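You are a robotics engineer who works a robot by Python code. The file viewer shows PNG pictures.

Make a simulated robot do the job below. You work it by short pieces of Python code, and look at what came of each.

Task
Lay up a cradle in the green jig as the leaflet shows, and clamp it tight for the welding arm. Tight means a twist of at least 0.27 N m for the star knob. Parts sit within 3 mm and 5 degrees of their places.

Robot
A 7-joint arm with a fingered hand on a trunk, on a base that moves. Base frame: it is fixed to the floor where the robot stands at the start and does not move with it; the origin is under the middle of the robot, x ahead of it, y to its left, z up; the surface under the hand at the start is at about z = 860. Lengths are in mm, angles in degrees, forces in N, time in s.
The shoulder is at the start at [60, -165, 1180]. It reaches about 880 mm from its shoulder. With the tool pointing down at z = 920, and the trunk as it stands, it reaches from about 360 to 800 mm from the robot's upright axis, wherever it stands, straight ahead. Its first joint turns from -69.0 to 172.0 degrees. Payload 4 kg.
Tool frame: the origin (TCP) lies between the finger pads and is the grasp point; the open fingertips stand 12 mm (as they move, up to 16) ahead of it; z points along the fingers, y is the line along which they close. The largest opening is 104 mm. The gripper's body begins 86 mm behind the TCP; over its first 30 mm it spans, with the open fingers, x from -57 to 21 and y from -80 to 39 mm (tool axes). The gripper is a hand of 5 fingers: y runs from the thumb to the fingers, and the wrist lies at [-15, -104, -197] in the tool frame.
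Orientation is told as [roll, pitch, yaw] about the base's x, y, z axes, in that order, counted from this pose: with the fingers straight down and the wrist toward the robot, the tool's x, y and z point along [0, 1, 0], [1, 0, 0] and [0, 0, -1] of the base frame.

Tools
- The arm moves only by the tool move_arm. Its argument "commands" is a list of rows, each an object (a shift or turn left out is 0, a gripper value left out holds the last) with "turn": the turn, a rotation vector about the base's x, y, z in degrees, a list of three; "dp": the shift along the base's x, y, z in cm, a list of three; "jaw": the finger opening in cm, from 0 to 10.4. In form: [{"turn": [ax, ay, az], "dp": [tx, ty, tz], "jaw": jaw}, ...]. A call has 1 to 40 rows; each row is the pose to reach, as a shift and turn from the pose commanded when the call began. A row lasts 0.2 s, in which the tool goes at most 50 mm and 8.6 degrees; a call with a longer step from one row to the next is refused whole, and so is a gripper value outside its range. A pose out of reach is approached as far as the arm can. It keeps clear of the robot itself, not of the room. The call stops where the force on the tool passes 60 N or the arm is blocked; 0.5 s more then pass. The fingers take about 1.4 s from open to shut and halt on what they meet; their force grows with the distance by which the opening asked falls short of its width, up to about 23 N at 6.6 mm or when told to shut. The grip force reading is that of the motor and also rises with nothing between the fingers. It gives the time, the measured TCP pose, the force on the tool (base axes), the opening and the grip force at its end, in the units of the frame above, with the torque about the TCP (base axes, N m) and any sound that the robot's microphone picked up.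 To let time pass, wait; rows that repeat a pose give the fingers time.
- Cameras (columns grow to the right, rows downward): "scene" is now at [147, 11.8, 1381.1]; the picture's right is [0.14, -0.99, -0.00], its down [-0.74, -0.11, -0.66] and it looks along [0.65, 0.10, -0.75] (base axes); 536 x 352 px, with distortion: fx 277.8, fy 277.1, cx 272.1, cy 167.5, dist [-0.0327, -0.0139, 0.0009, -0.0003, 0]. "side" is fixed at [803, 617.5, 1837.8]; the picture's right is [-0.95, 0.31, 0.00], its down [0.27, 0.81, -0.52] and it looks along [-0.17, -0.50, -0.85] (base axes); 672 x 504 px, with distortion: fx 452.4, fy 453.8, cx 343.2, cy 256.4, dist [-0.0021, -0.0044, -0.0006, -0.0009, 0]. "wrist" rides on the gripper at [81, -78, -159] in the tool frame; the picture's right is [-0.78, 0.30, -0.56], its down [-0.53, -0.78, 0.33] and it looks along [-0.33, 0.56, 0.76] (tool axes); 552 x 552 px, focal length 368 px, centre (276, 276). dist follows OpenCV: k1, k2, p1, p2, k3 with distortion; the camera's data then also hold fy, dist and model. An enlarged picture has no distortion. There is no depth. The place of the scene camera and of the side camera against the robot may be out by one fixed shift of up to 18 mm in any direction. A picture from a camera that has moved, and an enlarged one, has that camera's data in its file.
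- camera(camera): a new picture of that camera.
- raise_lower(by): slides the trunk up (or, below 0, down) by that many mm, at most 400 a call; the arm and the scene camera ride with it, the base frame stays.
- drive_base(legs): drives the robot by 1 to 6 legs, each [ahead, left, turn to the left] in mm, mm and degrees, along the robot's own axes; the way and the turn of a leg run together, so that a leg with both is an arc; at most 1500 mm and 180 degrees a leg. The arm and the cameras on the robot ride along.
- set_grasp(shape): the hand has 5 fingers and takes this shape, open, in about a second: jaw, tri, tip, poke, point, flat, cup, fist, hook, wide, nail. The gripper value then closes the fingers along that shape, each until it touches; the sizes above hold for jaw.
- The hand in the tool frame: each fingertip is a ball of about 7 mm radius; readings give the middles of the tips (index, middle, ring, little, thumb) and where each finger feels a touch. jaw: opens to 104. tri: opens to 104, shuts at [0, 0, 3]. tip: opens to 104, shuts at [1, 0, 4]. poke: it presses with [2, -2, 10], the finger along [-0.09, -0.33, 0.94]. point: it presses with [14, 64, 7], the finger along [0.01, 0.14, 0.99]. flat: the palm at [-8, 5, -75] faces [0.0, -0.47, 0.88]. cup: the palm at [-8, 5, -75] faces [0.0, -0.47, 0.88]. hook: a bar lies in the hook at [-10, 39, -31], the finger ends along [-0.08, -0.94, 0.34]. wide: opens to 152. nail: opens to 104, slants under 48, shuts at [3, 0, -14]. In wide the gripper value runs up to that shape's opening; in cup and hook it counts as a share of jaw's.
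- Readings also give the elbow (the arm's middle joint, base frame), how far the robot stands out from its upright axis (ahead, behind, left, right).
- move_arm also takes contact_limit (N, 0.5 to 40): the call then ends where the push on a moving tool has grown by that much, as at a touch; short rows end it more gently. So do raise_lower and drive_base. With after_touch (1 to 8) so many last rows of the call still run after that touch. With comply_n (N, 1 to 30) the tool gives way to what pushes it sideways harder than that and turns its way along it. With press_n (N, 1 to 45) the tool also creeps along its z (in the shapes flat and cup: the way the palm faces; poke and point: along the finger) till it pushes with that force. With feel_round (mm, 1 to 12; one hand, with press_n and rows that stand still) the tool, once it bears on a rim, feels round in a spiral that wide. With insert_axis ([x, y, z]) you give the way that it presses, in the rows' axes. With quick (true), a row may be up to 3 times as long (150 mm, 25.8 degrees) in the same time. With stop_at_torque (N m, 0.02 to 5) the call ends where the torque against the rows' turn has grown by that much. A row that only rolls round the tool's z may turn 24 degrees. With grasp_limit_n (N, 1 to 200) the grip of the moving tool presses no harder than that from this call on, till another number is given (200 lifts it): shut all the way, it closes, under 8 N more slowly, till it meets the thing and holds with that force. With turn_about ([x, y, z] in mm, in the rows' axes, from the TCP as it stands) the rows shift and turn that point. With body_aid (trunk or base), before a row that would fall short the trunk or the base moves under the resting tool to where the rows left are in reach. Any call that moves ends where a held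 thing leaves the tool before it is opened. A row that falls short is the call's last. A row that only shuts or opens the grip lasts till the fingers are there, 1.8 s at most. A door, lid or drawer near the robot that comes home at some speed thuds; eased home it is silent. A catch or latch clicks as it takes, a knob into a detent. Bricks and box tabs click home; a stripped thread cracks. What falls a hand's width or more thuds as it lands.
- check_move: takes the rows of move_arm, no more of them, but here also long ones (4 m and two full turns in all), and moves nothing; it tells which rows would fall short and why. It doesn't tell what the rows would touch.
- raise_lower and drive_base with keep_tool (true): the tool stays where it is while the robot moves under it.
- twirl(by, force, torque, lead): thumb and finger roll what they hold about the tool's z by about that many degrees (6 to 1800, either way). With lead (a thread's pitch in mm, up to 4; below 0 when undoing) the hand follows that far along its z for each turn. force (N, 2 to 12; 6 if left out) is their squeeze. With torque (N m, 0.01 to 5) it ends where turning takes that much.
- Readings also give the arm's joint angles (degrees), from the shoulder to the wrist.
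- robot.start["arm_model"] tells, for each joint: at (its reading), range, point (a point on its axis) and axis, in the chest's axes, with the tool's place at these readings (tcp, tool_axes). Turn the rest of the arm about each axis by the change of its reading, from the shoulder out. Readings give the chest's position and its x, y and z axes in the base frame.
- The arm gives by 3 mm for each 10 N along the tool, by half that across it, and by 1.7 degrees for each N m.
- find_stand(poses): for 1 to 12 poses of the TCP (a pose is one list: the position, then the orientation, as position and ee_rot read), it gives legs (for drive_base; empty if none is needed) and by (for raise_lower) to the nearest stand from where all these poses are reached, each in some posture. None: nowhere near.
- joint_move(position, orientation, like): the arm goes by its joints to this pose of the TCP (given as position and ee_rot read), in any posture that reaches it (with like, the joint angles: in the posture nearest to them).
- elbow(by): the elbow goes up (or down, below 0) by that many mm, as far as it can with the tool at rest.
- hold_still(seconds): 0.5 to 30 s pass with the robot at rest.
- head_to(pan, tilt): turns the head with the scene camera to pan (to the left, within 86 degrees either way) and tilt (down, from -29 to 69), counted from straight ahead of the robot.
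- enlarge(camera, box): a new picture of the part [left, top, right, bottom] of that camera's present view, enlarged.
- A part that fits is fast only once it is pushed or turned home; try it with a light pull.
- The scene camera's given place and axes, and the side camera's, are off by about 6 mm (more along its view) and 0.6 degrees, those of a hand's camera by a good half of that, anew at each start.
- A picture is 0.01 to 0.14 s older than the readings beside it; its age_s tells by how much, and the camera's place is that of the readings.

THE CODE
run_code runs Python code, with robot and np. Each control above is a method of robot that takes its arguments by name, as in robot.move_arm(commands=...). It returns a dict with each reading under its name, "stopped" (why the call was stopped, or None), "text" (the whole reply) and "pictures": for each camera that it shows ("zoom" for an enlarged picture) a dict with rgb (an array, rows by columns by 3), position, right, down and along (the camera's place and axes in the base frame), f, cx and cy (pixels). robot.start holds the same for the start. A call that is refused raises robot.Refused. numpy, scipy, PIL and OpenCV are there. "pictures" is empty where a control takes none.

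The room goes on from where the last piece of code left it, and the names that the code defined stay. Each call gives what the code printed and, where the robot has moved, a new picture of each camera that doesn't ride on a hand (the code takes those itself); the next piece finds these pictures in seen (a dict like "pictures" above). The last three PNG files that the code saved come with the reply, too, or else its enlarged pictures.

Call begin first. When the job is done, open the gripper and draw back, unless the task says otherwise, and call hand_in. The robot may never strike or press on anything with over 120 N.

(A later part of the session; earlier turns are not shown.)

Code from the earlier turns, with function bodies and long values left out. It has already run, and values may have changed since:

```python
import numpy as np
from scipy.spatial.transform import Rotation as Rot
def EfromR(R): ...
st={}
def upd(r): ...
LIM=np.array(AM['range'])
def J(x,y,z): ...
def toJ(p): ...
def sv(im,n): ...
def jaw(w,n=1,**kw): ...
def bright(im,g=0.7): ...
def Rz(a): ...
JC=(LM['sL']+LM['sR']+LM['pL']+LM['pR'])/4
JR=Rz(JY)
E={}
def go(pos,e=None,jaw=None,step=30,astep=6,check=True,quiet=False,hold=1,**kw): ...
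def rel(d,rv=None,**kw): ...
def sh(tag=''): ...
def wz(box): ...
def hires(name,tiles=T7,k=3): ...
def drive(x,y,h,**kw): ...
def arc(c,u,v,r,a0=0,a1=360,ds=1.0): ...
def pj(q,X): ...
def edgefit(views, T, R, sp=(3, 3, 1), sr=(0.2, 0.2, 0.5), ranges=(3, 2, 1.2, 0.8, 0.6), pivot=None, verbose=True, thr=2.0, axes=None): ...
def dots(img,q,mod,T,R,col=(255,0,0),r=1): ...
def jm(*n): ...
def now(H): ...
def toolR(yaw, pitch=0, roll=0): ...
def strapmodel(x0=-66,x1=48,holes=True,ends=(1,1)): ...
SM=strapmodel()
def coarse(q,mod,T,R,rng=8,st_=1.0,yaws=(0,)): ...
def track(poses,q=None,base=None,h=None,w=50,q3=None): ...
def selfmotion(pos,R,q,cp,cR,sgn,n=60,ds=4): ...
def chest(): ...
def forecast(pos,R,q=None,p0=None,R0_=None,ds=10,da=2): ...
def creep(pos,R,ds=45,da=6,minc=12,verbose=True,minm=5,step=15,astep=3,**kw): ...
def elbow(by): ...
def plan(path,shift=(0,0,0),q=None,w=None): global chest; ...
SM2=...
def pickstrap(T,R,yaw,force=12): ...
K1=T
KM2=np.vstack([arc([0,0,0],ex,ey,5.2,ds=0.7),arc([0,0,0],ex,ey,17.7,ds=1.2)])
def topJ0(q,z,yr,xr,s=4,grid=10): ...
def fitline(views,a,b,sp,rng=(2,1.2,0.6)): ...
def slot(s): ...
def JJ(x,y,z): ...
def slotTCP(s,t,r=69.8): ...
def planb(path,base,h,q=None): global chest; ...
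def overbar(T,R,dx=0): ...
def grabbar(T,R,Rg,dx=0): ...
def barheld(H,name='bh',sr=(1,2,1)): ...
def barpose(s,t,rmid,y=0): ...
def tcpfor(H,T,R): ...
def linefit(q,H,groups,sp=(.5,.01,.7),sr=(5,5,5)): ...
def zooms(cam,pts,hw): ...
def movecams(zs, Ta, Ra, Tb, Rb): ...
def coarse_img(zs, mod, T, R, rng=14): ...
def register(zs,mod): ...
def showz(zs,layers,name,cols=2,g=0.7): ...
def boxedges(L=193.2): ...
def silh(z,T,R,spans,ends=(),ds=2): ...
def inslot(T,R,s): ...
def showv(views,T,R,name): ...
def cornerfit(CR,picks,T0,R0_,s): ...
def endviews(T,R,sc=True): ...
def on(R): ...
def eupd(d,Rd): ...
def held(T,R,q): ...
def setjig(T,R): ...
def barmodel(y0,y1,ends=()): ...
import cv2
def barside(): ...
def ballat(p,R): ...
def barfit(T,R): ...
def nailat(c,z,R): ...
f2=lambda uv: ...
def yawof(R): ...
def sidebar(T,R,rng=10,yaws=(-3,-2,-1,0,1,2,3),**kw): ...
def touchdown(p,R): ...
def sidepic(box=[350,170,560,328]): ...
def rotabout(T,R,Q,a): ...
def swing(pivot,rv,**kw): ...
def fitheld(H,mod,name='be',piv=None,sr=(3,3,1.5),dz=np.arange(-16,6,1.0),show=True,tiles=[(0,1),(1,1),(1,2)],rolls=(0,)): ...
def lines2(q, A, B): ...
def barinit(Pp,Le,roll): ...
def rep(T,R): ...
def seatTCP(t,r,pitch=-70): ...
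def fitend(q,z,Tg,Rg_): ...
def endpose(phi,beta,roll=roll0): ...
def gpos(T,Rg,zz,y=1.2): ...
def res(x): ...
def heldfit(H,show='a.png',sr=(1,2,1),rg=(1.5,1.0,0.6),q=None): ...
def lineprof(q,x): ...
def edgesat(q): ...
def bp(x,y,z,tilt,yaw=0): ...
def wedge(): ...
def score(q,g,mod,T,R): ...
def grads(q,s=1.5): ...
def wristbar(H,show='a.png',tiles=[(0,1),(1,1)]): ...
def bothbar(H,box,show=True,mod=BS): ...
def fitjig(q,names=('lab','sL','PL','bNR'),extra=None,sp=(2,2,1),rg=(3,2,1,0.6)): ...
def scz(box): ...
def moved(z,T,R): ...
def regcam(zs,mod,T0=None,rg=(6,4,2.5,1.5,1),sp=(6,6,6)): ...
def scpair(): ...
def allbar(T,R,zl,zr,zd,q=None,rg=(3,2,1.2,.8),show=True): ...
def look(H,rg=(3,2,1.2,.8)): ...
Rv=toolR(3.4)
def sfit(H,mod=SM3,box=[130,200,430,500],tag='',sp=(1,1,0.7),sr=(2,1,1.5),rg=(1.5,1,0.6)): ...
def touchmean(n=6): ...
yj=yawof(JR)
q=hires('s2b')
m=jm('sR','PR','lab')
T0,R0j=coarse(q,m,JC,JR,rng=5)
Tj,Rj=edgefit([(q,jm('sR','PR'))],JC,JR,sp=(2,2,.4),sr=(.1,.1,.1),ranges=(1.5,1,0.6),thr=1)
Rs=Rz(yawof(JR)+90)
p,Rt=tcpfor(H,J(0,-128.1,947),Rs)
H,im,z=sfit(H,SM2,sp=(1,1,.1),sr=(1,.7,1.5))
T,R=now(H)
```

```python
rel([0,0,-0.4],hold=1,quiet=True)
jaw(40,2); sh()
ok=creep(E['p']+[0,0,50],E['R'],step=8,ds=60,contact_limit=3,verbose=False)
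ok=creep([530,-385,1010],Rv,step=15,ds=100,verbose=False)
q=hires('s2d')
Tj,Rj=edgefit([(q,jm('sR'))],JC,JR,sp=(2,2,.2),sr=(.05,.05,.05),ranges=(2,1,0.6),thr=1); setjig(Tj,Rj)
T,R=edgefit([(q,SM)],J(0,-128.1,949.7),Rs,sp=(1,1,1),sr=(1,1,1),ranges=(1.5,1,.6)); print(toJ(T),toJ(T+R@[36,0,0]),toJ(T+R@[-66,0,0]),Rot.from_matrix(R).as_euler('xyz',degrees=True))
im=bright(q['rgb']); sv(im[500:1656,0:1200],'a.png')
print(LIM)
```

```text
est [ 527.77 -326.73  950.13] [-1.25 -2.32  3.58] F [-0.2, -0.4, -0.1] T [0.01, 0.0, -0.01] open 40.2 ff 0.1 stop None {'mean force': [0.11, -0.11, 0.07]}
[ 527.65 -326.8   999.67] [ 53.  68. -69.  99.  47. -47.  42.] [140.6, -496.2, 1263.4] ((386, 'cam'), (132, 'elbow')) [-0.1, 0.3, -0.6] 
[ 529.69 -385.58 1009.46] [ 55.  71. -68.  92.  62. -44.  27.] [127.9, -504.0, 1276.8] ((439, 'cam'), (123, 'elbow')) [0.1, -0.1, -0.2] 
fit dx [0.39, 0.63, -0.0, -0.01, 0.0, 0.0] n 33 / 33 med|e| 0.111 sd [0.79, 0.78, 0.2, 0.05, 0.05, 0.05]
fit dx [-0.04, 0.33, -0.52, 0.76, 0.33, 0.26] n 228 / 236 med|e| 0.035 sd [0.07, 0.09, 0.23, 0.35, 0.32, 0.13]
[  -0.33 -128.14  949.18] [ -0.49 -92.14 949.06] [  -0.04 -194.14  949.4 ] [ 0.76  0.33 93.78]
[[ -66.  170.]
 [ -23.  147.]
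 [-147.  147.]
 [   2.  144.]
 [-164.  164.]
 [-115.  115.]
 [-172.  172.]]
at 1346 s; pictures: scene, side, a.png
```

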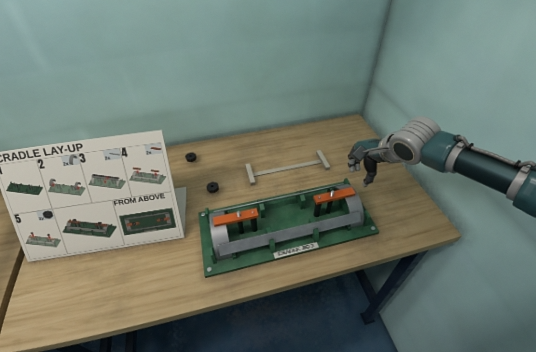

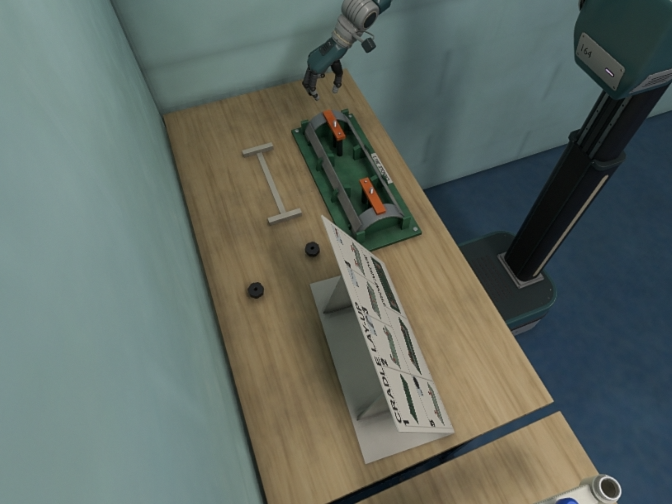

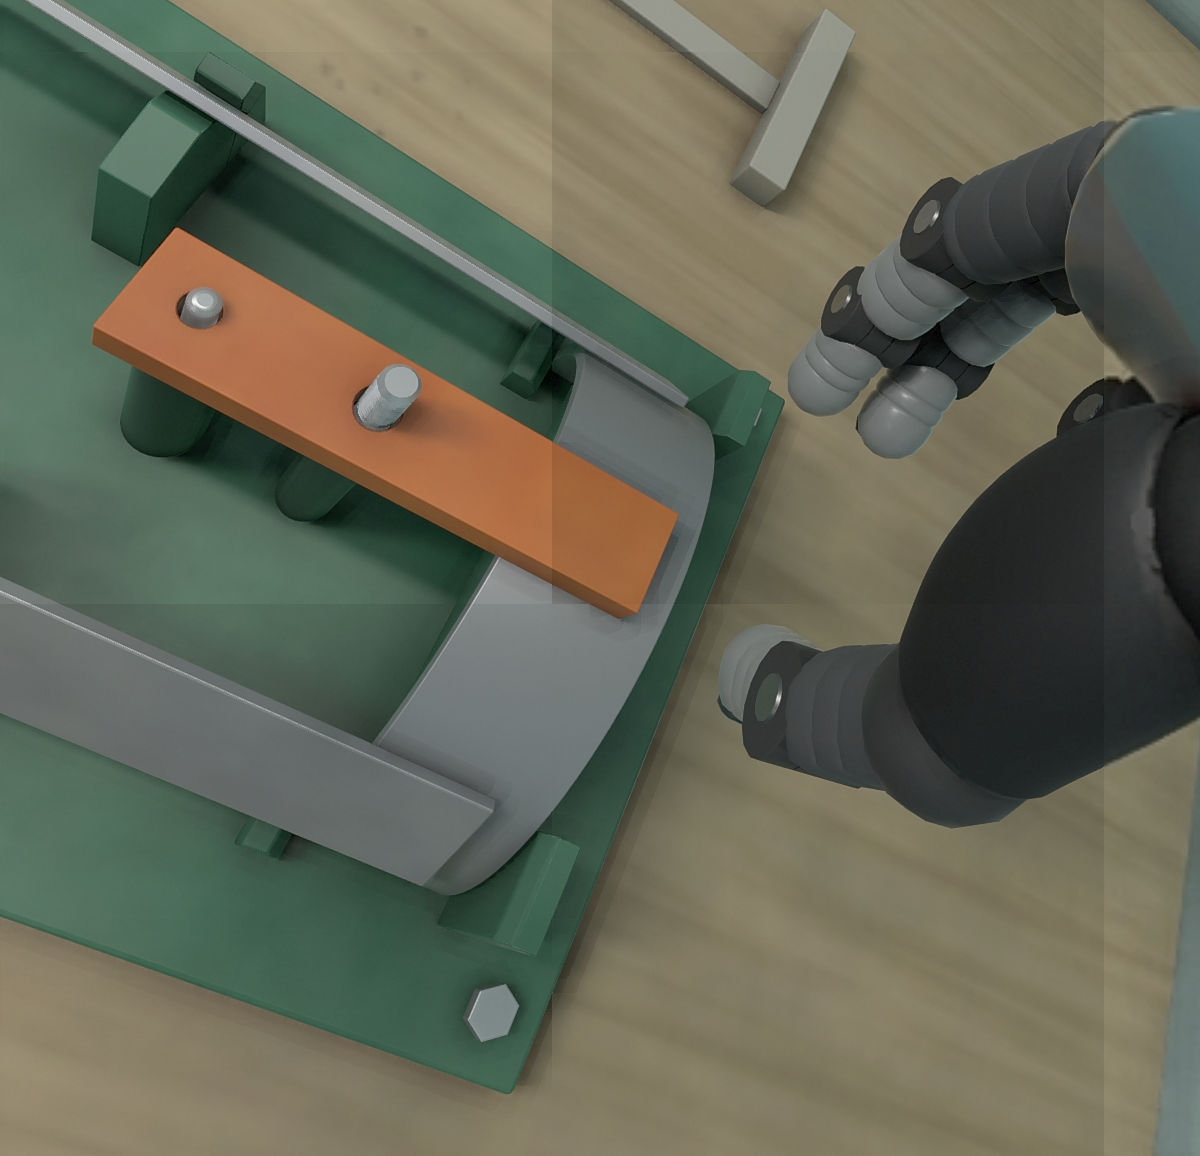

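```python
q0=plan([([540,-200,1015],toolR(20))])
for base in [(60,-40,3.4),(110,-40,3.4)]:
    print(base); d=np.array(base[:2])-np.array(st['robot x, y, heading'][:2])
    planb([([540+d[0],-200+d[1],1015],toolR(20)),([690,-80,960],toolR(55)),([688,11,900],toolR(55)),([688,11,879],toolR(55))],base,1340,q0)
sR=J(0,-128.1,985); sL=J(0,128.1,985)
for base in [(-70,-40,3.4),(-20,-40,3.4)]:
  for s in (sR,sL):
    print(base,s)
    planb([(s,toolR(y)) for y in (20,55,90,120,90,45,0,-45,-90,-120)],base,1340,q0)
```

```text
[ 540 -200 1015] [ 59.  55. -70.  97.  54. -53.  30.] (47, 4) clr 124 elbow z 1240
(60, -40, 3.4)
   [ 666. -207. 1015.] [ 59.  56. -70.  98.  55. -53.  29.] (46, 4) clr 160 elbow [ 327. -459. 1240.]
   [690 -80 960] [ 61.  36. -74.  76.  79. -47. -18.] (47, 4) clr 142 elbow [ 393. -370. 1206.]
   [688  11 900] [ 58.  22. -78.  66.  72. -41. -13.] (45, 2) clr 86 elbow [ 413. -295. 1175.]
   [688  11 879] [ 57.  21. -78.  62.  72. -39. -16.] (44, 2) clr 88 elbow [ 410. -287. 1166.]
(110, -40, 3.4)
   [ 716. -207. 1015.] [ 59.  56. -70.  98.  55. -53.  29.] (46, 4) clr 157 elbow [ 377. -459. 1240.]
   [690 -80 960] [ 59.  42. -76.  89.  73. -45.  -8.] (46, 4) clr 142 elbow [ 422. -401. 1209.]
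   [688  11 900] [ 56.  28. -79.  80.  62. -42.  -0.] (51, 2) clr 86 elbow [ 446. -328. 1170.]
   [688  11 879] [ 54.  27. -80.  77.  62. -39.  -2.] (50, 2) clr 88 elbow [ 443. -321. 1161.]
(-70, -40, 3.4) [ 526.02 -315.07  986.69]
   [ 526. -315.  987.] [ 55.  66. -70.  92.  68. -41.  12.] (47, 4) clr 135 elbow [ 149. -495. 1257.]
   [ 526. -315.  987.] [ 55.  61. -66.  76. 104. -53. -51.] (53, 4) clr 136 elbow [ 171. -478. 1245.]
   [ 526. -315.  987.] [ 61.  49. -65.  55. 111. -80. -90.] (35, 6) clr 152 elbow [ 225. -433. 1235.]
   [ 526. -315.  987.] [  69.   37.  -69.   34.  106. -100. -121.] (15, 6) clr 195 elbow [ 277. -373. 1244.]
   [ 526. -315.  987.] [ 61.  49. -64.  55. 111. -80. -90.] (16, 6) clr 192 elbow [ 225. -433. 1235.]
   [ 526. -315.  987.] [ 55.  63. -68.  81.  97. -47. -35.] (37, 6) clr 143 elbow [ 161. -486. 1250.]
   [ 526. -315.  987.] [ 54.  65. -70.  97.  47. -50.  46.] (47, 4) clr 135 elbow [ 152. -491. 1250.]
   [ 526. -315.  987.] [ 53.  54. -67.  96.  31. -85.  91.] (30, 6) clr 140 elbow [ 194. -452. 1218.]
   [ 526. -315.  987.] [  55.   39.  -61.   79.   32. -111.  121.] (4, 6) clr 178 elbow [ 244. -387. 1193.]
   [ 526. -315.  987.] [  57.   30.  -54.   62.   34. -121.  139.] (-6, 6) clr 240 elbow [ 270. -342. 1188.]
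(-70, -40, 3.4) [510.28 -59.36 986.07]
   [510. -59. 986.] [ 57.  38. -73. 100.  38. -63.  48.] (44, 4) clr 127 elbow [ 249. -382. 1194.]
   [510. -59. 986.] [ 62.  41. -77.  91.  72. -48.  -4.] (44, 4) clr 116 elbow [ 253. -393. 1220.]
   [510. -59. 986.] [ 64.  34. -73.  75. 100. -63. -57.] (52, 6) clr 116 elbow [ 274. -360. 1216.]
   [510. -59. 986.] [ 67.  24. -74.  57. 106. -83. -90.] (32, 6) clr 122 elbow [ 302. -305. 1223.]
   [510. -59. 986.] [ 64.  34. -73.  75. 100. -62. -57.] (33, 6) clr 121 elbow [ 274. -360. 1217.]
   [510. -59. 986.] [ 62.  41. -78.  95.  60. -49.  14.] (49, 4) clr 116 elbow [ 251. -395. 1219.]
   [510. -59. 986.] [ 56.  34. -73. 101.  28. -77.  69.] (38, 6) clr 116 elbow [ 258. -359. 1184.]
   [510. -59. 986.] [  55.   19.  -69.   89.   21. -107.  103.] (8, 6) clr 137 elbow [ 277. -279. 1158.]
   [510. -59. 986.] [  55.    5.  -57.   66.   19. -125.  131.] (-10, 6) clr 82 elbow [ 285. -195. 1153.]
   [510. -59. 986.] [  57.   -3.  -46.   48.   19. -129.  152.] (-14, 6) clr 82 elbow [ 291. -150. 1169.]
(-20, -40, 3.4) [ 526.02 -315.07  986.69]
   [ 526. -315.  987.] [ 51.  73. -71. 102.  64. -39.  20.] (42, 4) clr 115 elbow [ 164. -514. 1274.]
   [ 526. -315.  987.] [ 53.  69. -68.  88. 105. -47. -47.] (42, 4) clr 115 elbow [ 183. -504. 1264.]
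   [ 526. -315.  987.] [ 57.  59. -66.  71. 114. -74. -86.] (41, 6) clr 125 elbow [ 231. -472. 1244.]
   [ 526. -315.  987.] [  63.   49.  -69.   58.  110.  -94. -112.] (21, 6) clr 155 elbow [ 278. -433. 1240.]
   [ 526. -315.  987.] [ 57.  59. -66.  71. 114. -74. -86.] (22, 6) clr 153 elbow [ 231. -472. 1244.]
   [ 526. -315.  987.] [ 53.  71. -70.  93.  96. -41. -31.] (42, 6) clr 119 elbow [ 174. -509. 1270.]
   [ 526. -315.  987.] [ 50.  72. -70. 107.  43. -50.  53.] (37, 4) clr 115 elbow [ 169. -510. 1265.]
   [ 526. -315.  987.] [ 49.  60. -66. 107.  31. -87.  96.] (28, 6) clr 120 elbow [ 215. -475. 1224.]
   [ 526. -315.  987.] [  51.   45.  -60.   92.   35. -115.  126.] (0, 6) clr 154 elbow [ 265. -416. 1189.]
   [ 526. -315.  987.] [  51.   37.  -52.   78.   38. -126.  146.] (-11, 6) clr 209 elbow [ 288. -378. 1173.]
(-20, -40, 3.4) [510.28 -59.36 986.07]
   [510. -59. 986.] [ 54.  42. -74. 111.  33. -67.  54.] (33, 4) clr 127 elbow [ 281. -399. 1189.]
   [510. -59. 986.] [ 61.  46. -79. 103.  65. -47.   6.] (34, 4) clr 116 elbow [ 285. -417. 1222.]
   [510. -59. 986.] [ 63.  41. -77.  88.  98. -57. -50.] (42, 4) clr 116 elbow [ 305. -393. 1223.]
   [510. -59. 986.] [ 66.  32. -77.  74. 107. -77. -82.] (38, 6) clr 122 elbow [ 333. -349. 1222.]
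   [510. -59. 986.] [ 63.  41. -78.  88.  98. -57. -50.] (39, 6) clr 121 elbow [ 305. -393. 1223.]
   [510. -59. 986.] [ 60.  46. -79. 106.  54. -50.  23.] (38, 4) clr 116 elbow [ 283. -417. 1218.]
   [510. -59. 986.] [ 53.  37. -74. 111.  25. -82.  74.] (33, 6) clr 116 elbow [ 292. -374. 1175.]
   [510. -59. 986.] [  50.   21.  -68.  100.   19. -114.  106.] (1, 6) clr 137 elbow [ 310. -292. 1140.]
   [510. -59. 986.] [  48.    7.  -55.   80.   17. -133.  134.] (-18, 6) clr 82 elbow [ 312. -211. 1123.]
   [510. -59. 986.] [  48.   -1.  -42.   66.   15. -138.  154.] (-23, 6) clr 82 elbow [ 312. -168. 1124.]
at 1346 s; pictures: none, as the robot has not moved
```

```python
ok=creep([540,-200,1015],toolR(20),verbose=False,ds=100,da=10); assert ok
drive(60,-40,3.4)
jaw(54,1)
ok=creep([700,-80,980],toolR(55),verbose=False,ds=60,da=12); assert ok
ok=creep([700,-30,915],toolR(55),verbose=False,ds=60,da=12); assert ok
q=hires('k1a'); print(KM2.shape,KM2[:3],KM2[-3:])
T0,_=coarse(q,KM2,K1+[0,0,1.5],np.eye(3),rng=5); print(T0)
im=bright(q['rgb']); dots(im,q,KM2,T0,np.eye(3),(0,255,255)); sv(im,'a.png')
```

```text
[ 538.94 -199.69 1014.8 ] [ 60.  55. -72.  98.  54. -53.  31.] [204.3, -451.4, 1244.1] ((260, 'hand2'), (171, 'elbow')) [-0.1, -0.8, -0.3] 
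drive est [ 662.92 -206.04 1014.35] [ 0.07  0.23 19.79] F [1.2, -0.5, 0.1] T [-0.01, 0.0, 0.01] open 40.2 ff 0.1 stop None 
base [54.7, -44.7, 3.2]
[700.56 -79.01 979.38] [ 64.  35. -75.  75.  80. -48. -18.] [398.0, -366.8, 1221.3] ((138, 'hand2'), (203, 'hand9')) [0.1, 0.9, 0.5] 
[699.5  -30.25 915.28] [ 59.  26. -76.  66.  76. -43. -19.] [405.2, -314.5, 1186.9] ((112, 'hand3'), (201, 'hand9')) [-0.3, -0.2, 0.4] 
(138, 6) [[ 5.2   0.    0.    0.    1.    0.  ]
 [ 5.15  0.71  0.   -0.14  0.99  0.  ]
 [ 5.01  1.4   0.   -0.27  0.96  0.  ]] [[17.33 -3.6   0.    0.2   0.98  0.  ]
 [17.54 -2.41  0.    0.14  0.99  0.  ]
 [17.66 -1.21  0.    0.07  1.    0.  ]]
[689.29  10.8  883.99]
at 1359 s; pictures: scene, side, a.png
```

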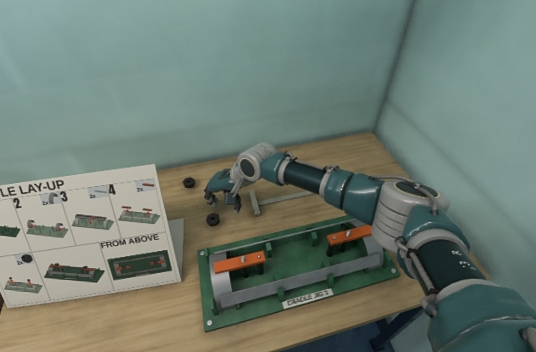

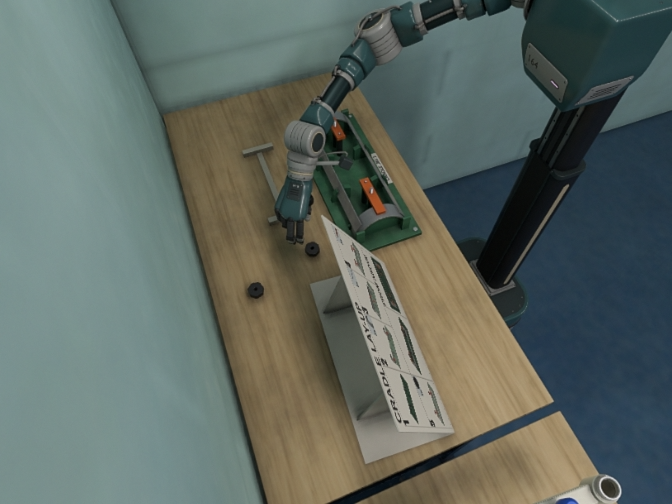

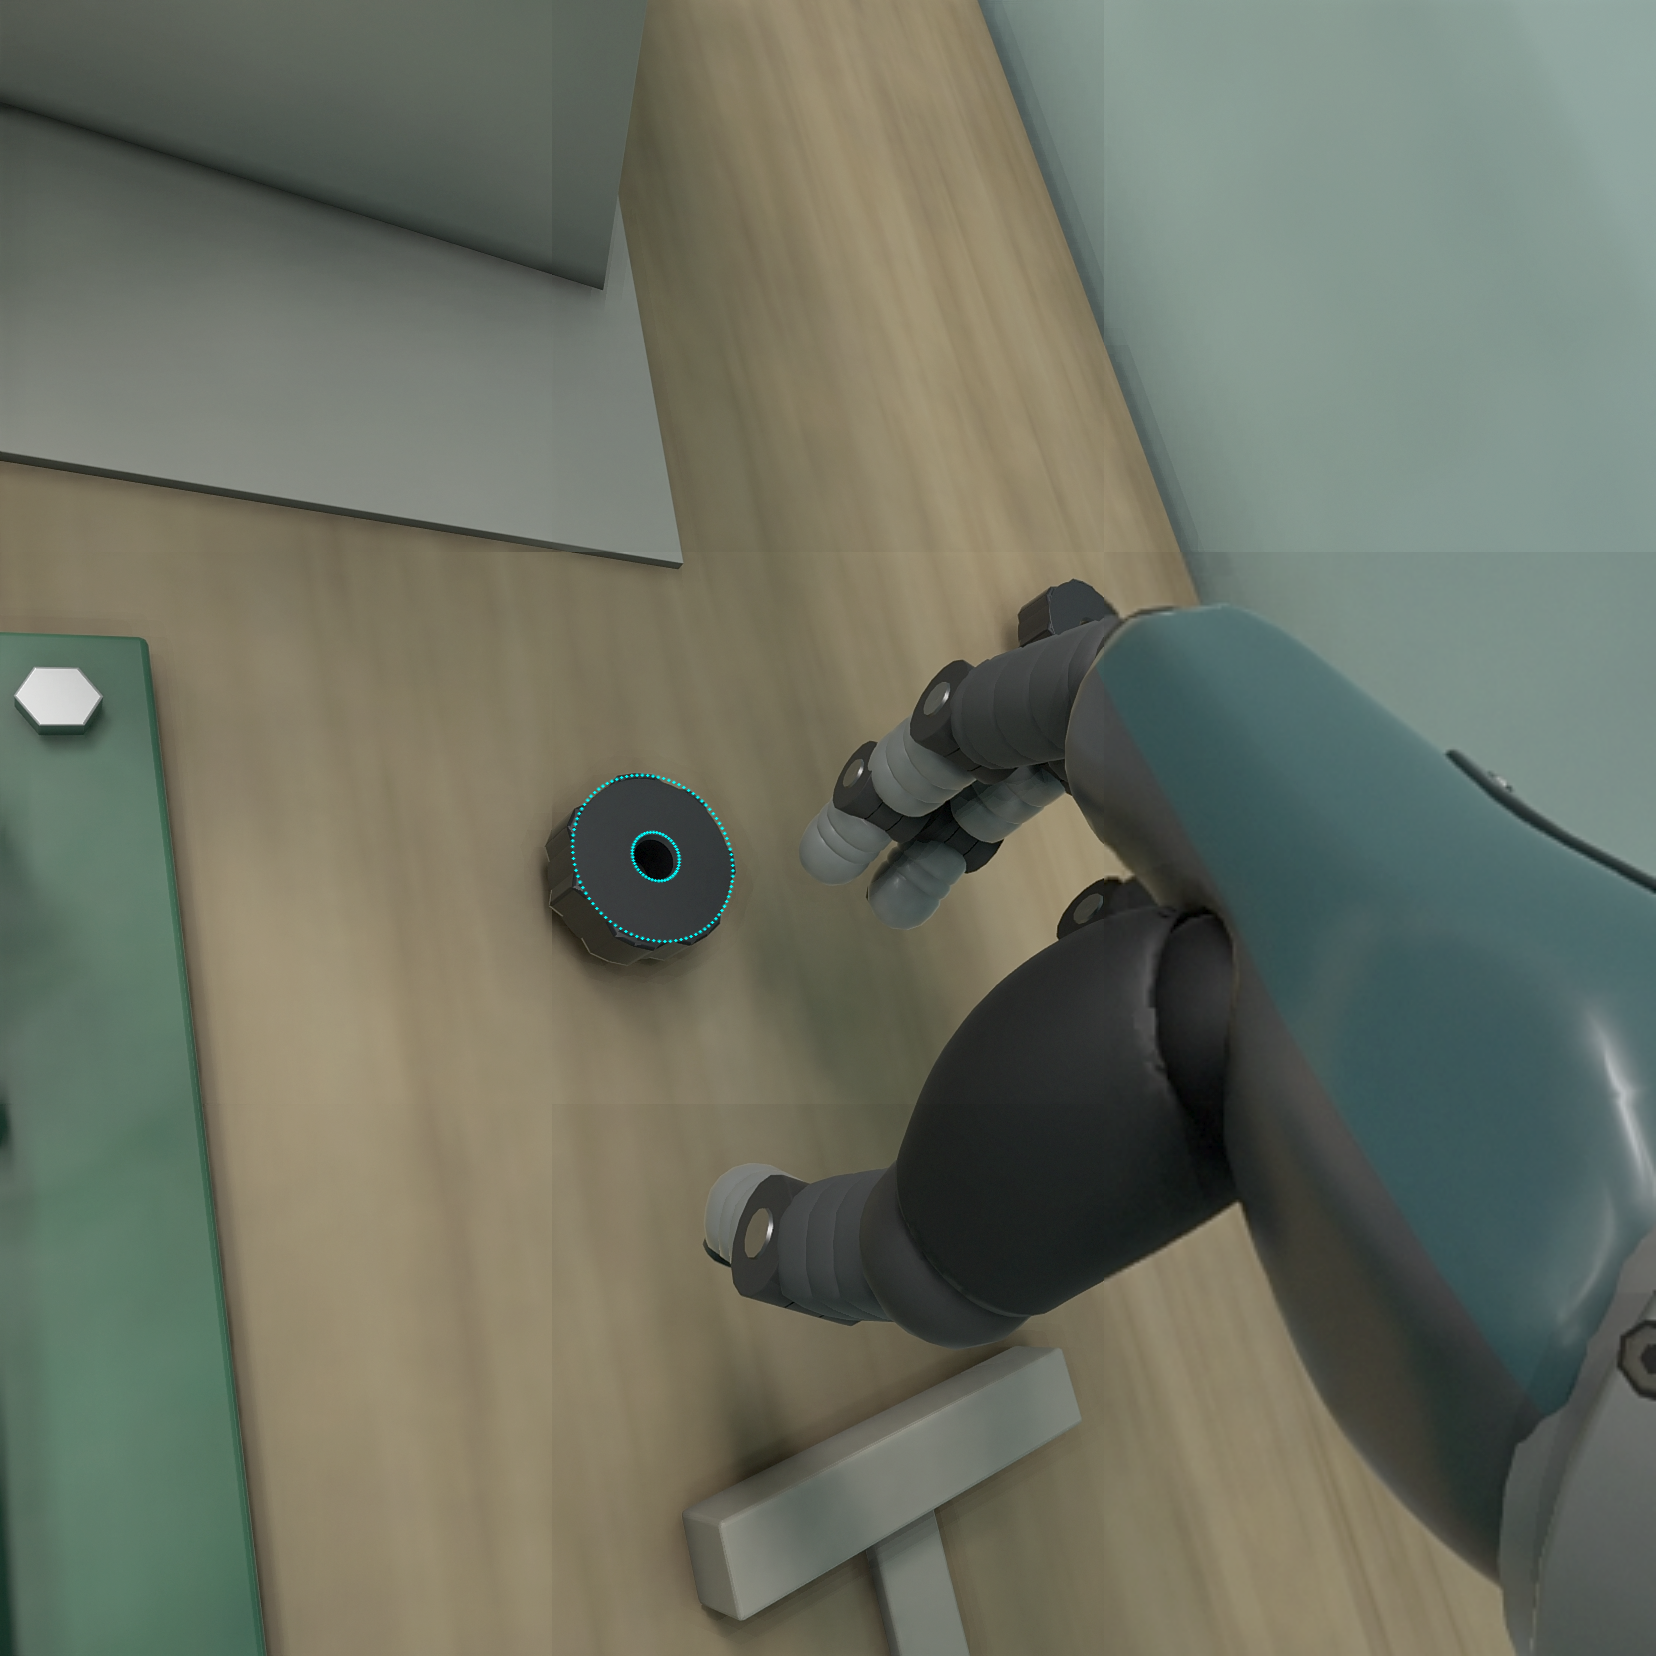

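```python
z=wz([168,243,260,335]); 
KH=KM2[np.hypot(KM2[:,0],KM2[:,1])<8]
Tk,_=edgefit([(z,KH)],T0+[0,0,0.8],np.eye(3),sp=(2,2,.05),sr=(.01,.01,.01),ranges=(1.5,1,.6),thr=1); print(Tk)
def topview(z,T,R=np.eye(3),half=26,k=16):
    g=np.arange(-half,half,1/k); X,Y=np.meshgrid(g,-g); P=T+np.c_[X.ravel(),Y.ravel(),0*X.ravel()]@R.T
    uv,_=pj(z,P); return cv2.remap(z['rgb'],uv[:,0].reshape(X.shape).astype(np.float32),uv[:,1].reshape(X.shape).astype(np.float32),cv2.INTER_CUBIC)
def gam(im,g=0.5): return (255*(im/255.)**g).astype(np.uint8)
sv(gam(topview(z,Tk)),'a.png'); sv(gam(z['rgb']),'b.png')
```

```text
fit dx [-0.62, -0.74, -0.0, -0.0, 0.0, 0.0] n 44 / 46 med|e| 0.058 sd [0.1, 0.09, 0.05, 0.01, 0.01, 0.01]
[688.67  10.06 884.79]
at 1359 s; pictures: a.png, b.png
```

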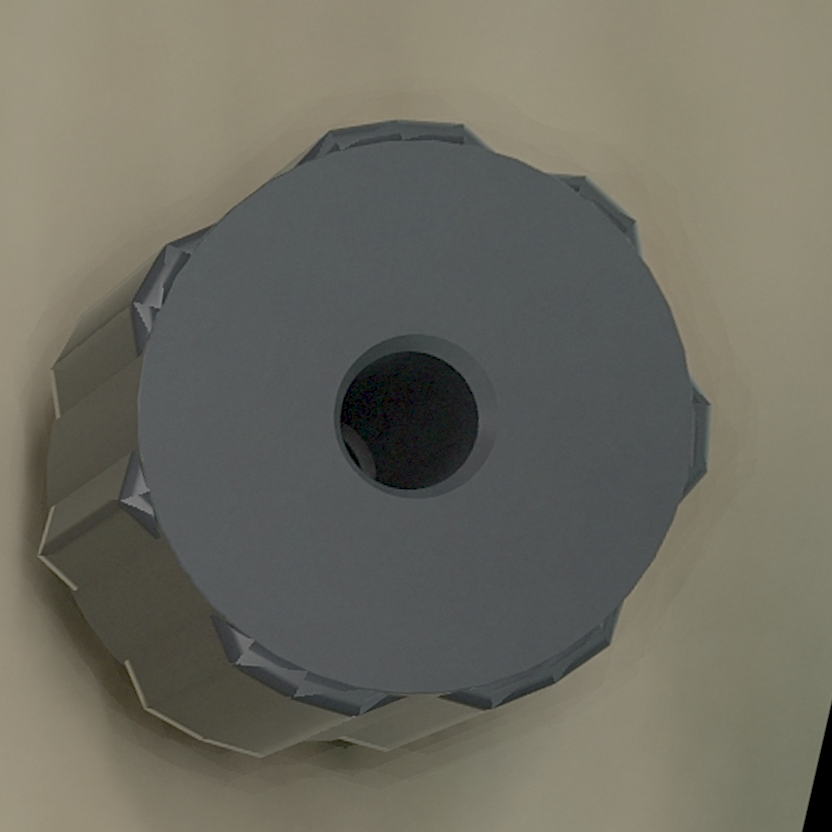

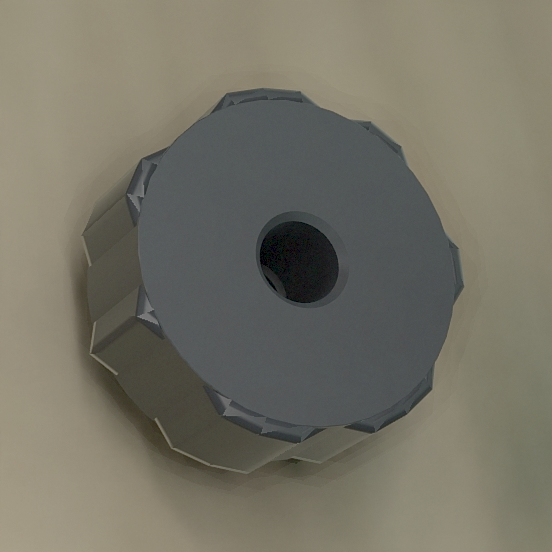

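```python
Rk=toolR(55,-1.0)
def pickknob(Tk,yaw,force=12):
    Rk=toolR(yaw,-1.0); p=Tk-Rk@np.array([0,0.8,-3.5])
    ok=creep([p[0],p[1],905],Rk,verbose=False,contact_limit=3); assert ok
    z=wz([190,230,400,440]); Tn,_=edgefit([(z,KH)],Tk,np.eye(3),sp=(2,2,.05),sr=(.01,.01,.01),ranges=(2,1,.6),thr=1); print(Tn)
    p=Tn-Rk@np.array([0,0.8,-3.5])
    go(p,Rk,step=4,contact_limit=3); assert not st['stopped']
    go(p,Rk,step=4,contact_limit=3,quiet=True)
    jaw(20,3,grasp_limit_n=force); sh(); print(st['fingertips'])
    rel([0,0,5],step=2,hold=2)
    return Tn
Tn=pickknob(Tk,55)
def gam(im,g=0.6): return (255*(im/255.)**g).astype(np.uint8)
KR=np.vstack([KH,arc([0,0,0],17.3,0,360,1.2)]) if False else None
z=wz([220,270,360,410]); im=gam(z['rgb']); dots(im,z,KH,Tn+[0,0,5],np.eye(3),(0,255,255)); sv(im,'a.png')
```

```text
[687.54   9.3  905.04] [ 59.  23. -79.  66.  72. -40. -13.] [408.2, -304.5, 1182.5] ((80, 'hand3'), (211, 'hand9')) [0.2, -0.3, 0.7] 
fit dx [-1.02, 0.86, -0.0, -0.0, 0.0, -0.0] n 30 / 46 med|e| 0.183 sd [0.17, 0.11, 0.05, 0.01, 0.01, 0.01]
[687.65  10.92 884.78]
 est [686.94  10.11 881.25] [ 0.1  -1.1  55.07] F [0.7, 1.1, 0.0] T [0.01, 0.01, -0.02] open 52.9 ff 0.0 stop None 
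 est [687.25  10.1  881.1 ] [-0.13 -0.97 54.88] F [-0.5, -0.7, -0.4] T [0.01, 0.01, -0.01] open 31.7 ff 11.7 stop None {'mean force': [0.08, -0.19, 0.28], 'touch': [[6.1, 18.2, 3.8], [-6.0, 18.0, 2.3], None, None, [-0.2, -18.5, 3.6]]}
[[9.0, 22.3, 3.9], [-8.5, 22.3, 3.5], [-25.0, -5.6, -63.0], [-36.5, -7.0, -69.2], [0.0, -22.5, 2.7]]
 est [687.61  10.04 886.14] [-0.22 -0.96 54.82] F [-0.6, -0.2, -0.5] T [0.0, -0.01, -0.02] open 31.7 ff 12.4 stop None {'mean force': [0.03, -0.03, -0.05], 'touch': [[6.1, 18.0, 4.4], [-6.8, 17.5, 2.8], None, None, [0.4, -18.3, 3.2]]}
at 1366 s; pictures: scene, side, a.png
```

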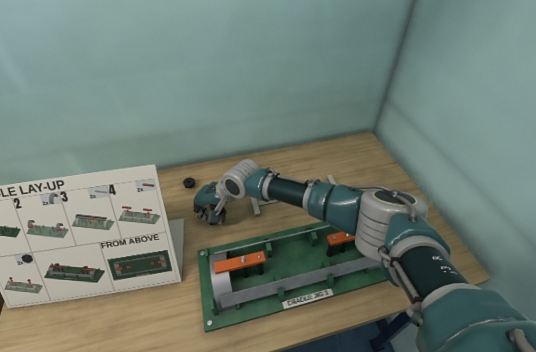

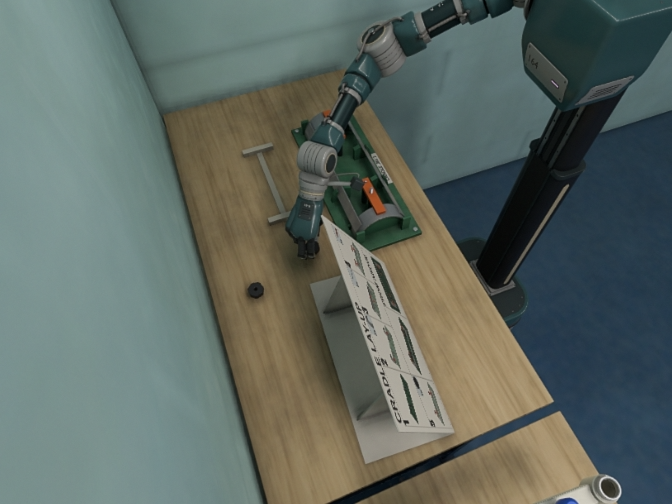

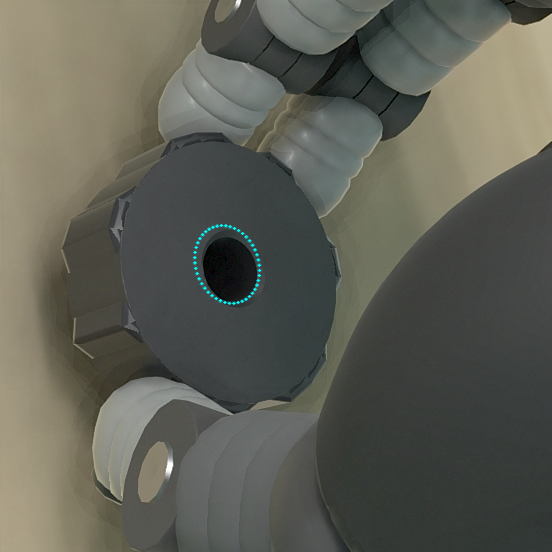

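```python
ex,ey=np.array([1.,0,0]),np.array([0,1.,0])
def kmodel(z,T,R):
    # in the knob's frame; far side = away from the camera
    d=R.T@(T-np.asarray(z['position'])); a=np.degrees(np.arctan2(d[1],d[0]))
    return np.vstack([arc([0,0,0],ex,ey,17.3,a-150,a+150+60,0.8),arc([0,0,0],ex,ey,5.1,a+100,a+260,0.4),arc([0,0,-1],ex,ey,4.2,a-80,a+80,0.4)])
def kfit(T,R,sp=(1.5,1.5,.2),sr=(2,2,.01),rg=(1.0,0.6,0.35),box=[220,270,360,410],tag='',thr=0.5):
    z=wz(box); m=kmodel(z,T,R)
    X=T+m[:,:3]@R.T; uv,_=pj(z,X)
    T,R=edgefit([(z,m)],T,R,sp=sp,sr=sr,ranges=rg,thr=thr)
    H=held(T,R,z); print(tag,'knob',T,'axis tilt',np.round(np.degrees(R[:2,2]),2),'in tool',H[0])
    im=gam(z['rgb']); dots(im,z,m,T,R,(0,255,255),r=0.7); return T,R,H,im
Tk1,Rk1,Hk,im=kfit(Tn+[0.3,-0.5,5],np.eye(3)); sv(im,'a.png')
Tk1,Rk1,Hk,im=kfit(Tk1,Rk1,rg=(0.5,0.3)); sv(im,'a.png')
```

```text
fit dx [0.55, -0.2, 0.14, 0.8, -1.48, -0.0] n 189 / 199 med|e| 0.11 sd [0.15, 0.05, 0.19, 0.49, 0.37, 0.01]
 knob [688.51  10.22 889.92] axis tilt [-1.48 -0.8 ] in tool [-0.64  0.72 -3.76]
fit dx [-0.06, 0.02, 0.1, 0.12, -0.11, 0.0] n 186 / 199 med|e| 0.09 sd [0.14, 0.05, 0.19, 0.48, 0.35, 0.01]
 knob [688.45  10.23 890.02] axis tilt [-1.59 -0.92] in tool [-0.59  0.7  -3.86]
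at 1366 s; pictures: a.png
```

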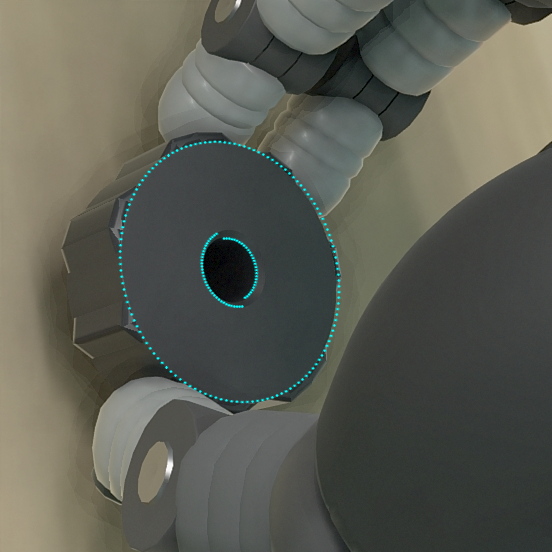

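```python
m=kmodel(q,Tk,np.eye(3)); T,R=edgefit([(q,m)],Tk,np.eye(3),sp=(1.5,1.5,.2),sr=(2,2,.01),ranges=(1,.6,.35),thr=.5); print(T,np.degrees(R[:2,2]))
# radial profile of the rim in the held picture
z=wz([220,270,360,410])
sv(gam(topview(z,Tk1,np.eye(3),half=24,k=16),0.5),'a.png')
tv=gam(topview(z,Tk1,np.eye(3),half=24,k=16),0.5).copy()
for r in (17.3,17.5,5.2): cv2.circle(tv,(384,384),int(r*16),(0,255,255),1)
sv(tv,'a.png')
```

```text
fit dx [0.03, 0.08, 0.03, -0.16, -0.82, -0.0] n 192 / 199 med|e| 0.081 sd [0.11, 0.07, 0.19, 0.49, 0.42, 0.01]
[688.7   10.14 884.82] [-0.82  0.16]
at 1366 s; pictures: a.png
```

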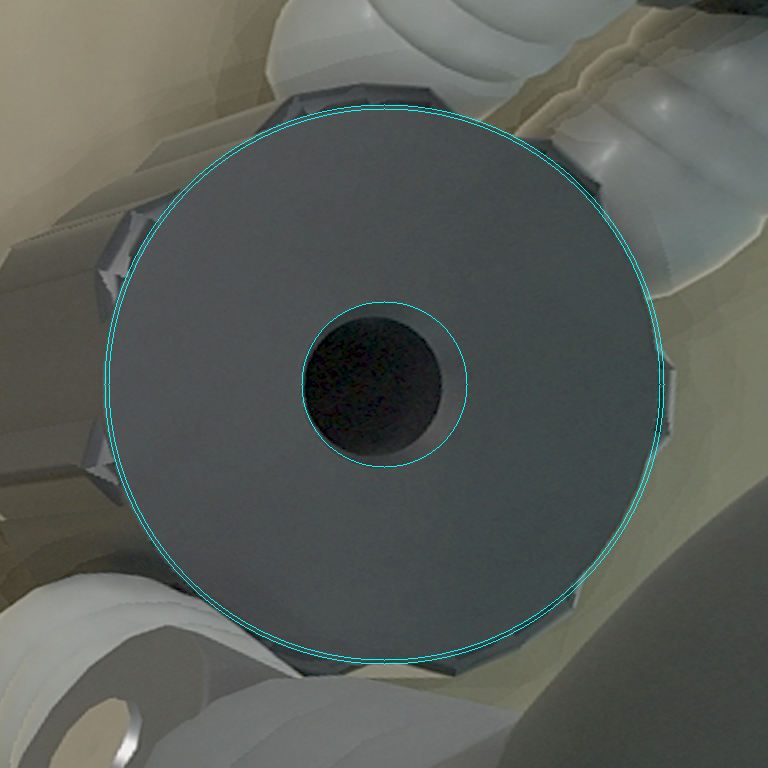

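```python
def kmodel(z,T,R):
    d=R.T@(T-np.asarray(z['position'])); a=np.degrees(np.arctan2(d[1],d[0]))
    return np.vstack([arc([0,0,0],ex,ey,17.5,0,360,0.8),arc([0,0,0],ex,ey,5.2,a+100,a+260,0.4),arc([0,0,-1],ex,ey,4.2,a-80,a+80,0.4)])
Tk1,Rk1,Hk,im=kfit(Tk1,np.eye(3),rg=(0.6,0.4,0.3))
ok=creep([688,-10,930],E['R'],step=8,ds=60,verbose=False); assert ok
ok=creep([670,-200,1015],E['R'],step=12,ds=120,verbose=False); assert ok
drive(-50,-40,3.4)
T,R=now(Hk); Tk1,Rk1,Hk,im=kfit(T,R,rg=(1.5,0.8,0.4,0.3)); sv(im,'a.png')
print(plan([(J(20,-110,1010),toolR(100))]))
```

```text
fit dx [0.05, -0.06, 0.02, -0.37, -0.79, -0.0] n 192 / 202 med|e| 0.077 sd [0.14, 0.05, 0.18, 0.43, 0.32, 0.01]
 knob [688.51  10.17 890.04] axis tilt [-0.79  0.37] in tool [-0.67  0.69 -3.88]
[688.41 -10.11 930.45] [ 60.  26. -77.  71.  71. -43. -11.] [409.6, -320.4, 1188.5] ((86, 'hand3'), (211, 'hand9')) [0.3, 0.2, -0.4] 
[ 670.41 -201.16 1014.97] [ 61.  52. -70.  85.  90. -51. -28.] [339.5, -451.7, 1244.1] ((240, 'hand2'), (165, 'elbow')) [1.2, -0.4, 0.0] 
drive est [ 570.07 -194.12 1014.12] [-0.12 -0.84 54.97] F [0.4, -0.4, -0.6] T [0.03, 0.05, 0.02] open 31.7 ff 11.8 stop None {'touch': [[5.9, 18.6, 4.7], [-6.4, 18.2, 3.1], None, None, [0.0, -18.9, 2.9]]}
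base [-44.1, -34.5, 3.3]
fit dx [-0.04, 0.18, -0.01, 0.88, -0.14, -0.0] n 184 / 202 med|e| 0.065 sd [0.14, 0.05, 0.18, 0.47, 0.32, 0.01]
 knob [ 570.93 -193.8  1018.  ] axis tilt [-0.78 -0.48] in tool [-0.53  0.81 -3.86]
   [ 545. -296. 1012.] [ 64.  47. -66.  56. 110. -86. -94.] (29, 6) clr 179 elbow z 1241
[ 64.39  47.49 -65.65  55.6  110.19 -86.36 -94.48]
at 1374 s; pictures: scene, side, a.png
```

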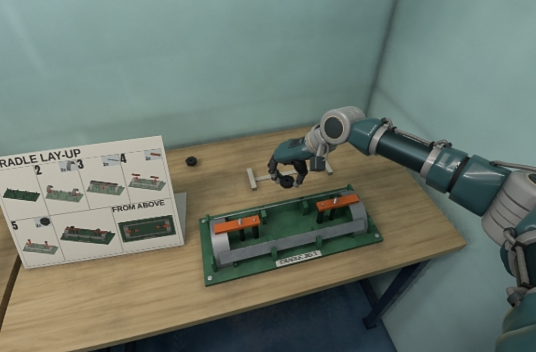

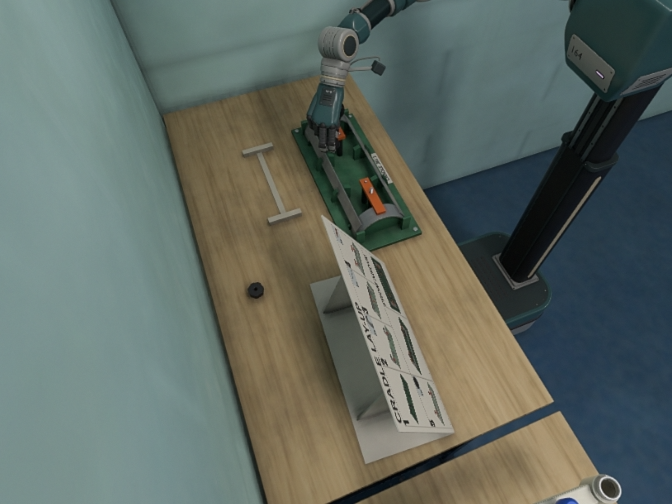

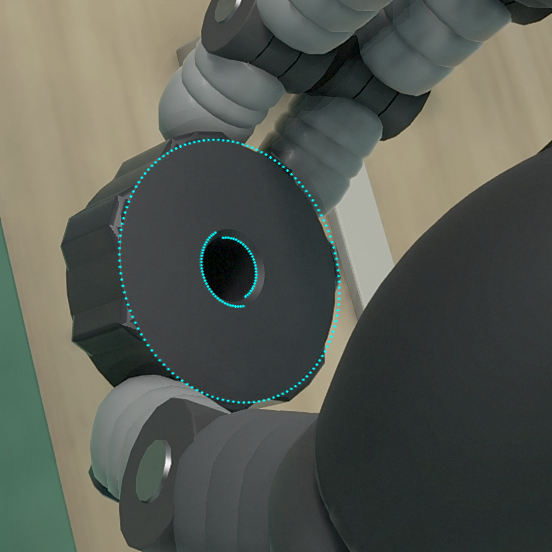

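```python
def kpose(Hk,Tk,yaw,ax=np.array([0,0,1.])):
    # tool pose that holds the knob upright with its top centre at Tk, at this tool yaw
    R=toolR(yaw); a=R@Hk[1][:,2]; v=np.cross(a,ax); R=Rot.from_rotvec(v).as_matrix()@R
    return Tk-R@Hk[0],R
p,Rt=kpose(Hk,J(24,-128.1,1012),100); print(p,EfromR(Rt))
ok=creep(p,Rt,step=12,astep=4,ds=60,da=16,verbose=False); assert ok
p,Rt=kpose(Hk,J(24,-128.1,995),100); go(p,Rt,step=4,contact_limit=2)
q=hires('k1b')
m=np.vstack([jm('sR')]); 
SMw=SM.copy()
Tj,Rj=edgefit([(q,m)],JC,JR,sp=(2,2,.1),sr=(.02,.02,.02),ranges=(2.5,1.5,0.6),thr=1); print(Tj,JC)
im=bright(q['rgb']); dots(im,q,m,Tj,Rj,(0,255,255)); dots(im,q,SM,Tj+Rj@(JR.T@(J(0,-128.1,949.7)-JC)),Rs,(0,255,0)); sv(im[500:1656,0:1200],'a.png')
```

```text
[ 549.61 -314.43 1009.79] [  0.24   0.   100.  ]
[ 550.3  -314.94 1009.69] [ 64.  47. -63.  52. 109. -89. -97.] [261.2, -422.0, 1244.1] ((352, 'hand6'), (199, 'elbow')) [0.7, 0.4, -0.1] 
 est [ 550.01 -314.64  992.65] [  0.26   0.05 100.14] F [0.2, -0.1, -0.6] T [-0.02, 0.02, -0.01] open 31.1 ff 11.6 stop None {'touch': [[5.1, 18.2, 3.7], [-5.5, 18.0, 2.9], None, None, [0.7, -18.4, 2.5]]}
fit dx [-0.58, -0.5, -0.01, 0.0, -0.0, -0.0] n 33 / 33 med|e| 0.132 sd [0.36, 0.38, 0.1, 0.02, 0.02, 0.02]
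[ 516.34 -190.21    1.38] [ 516.89 -189.67    1.38]
at 1379 s; pictures: scene, side, a.png
```

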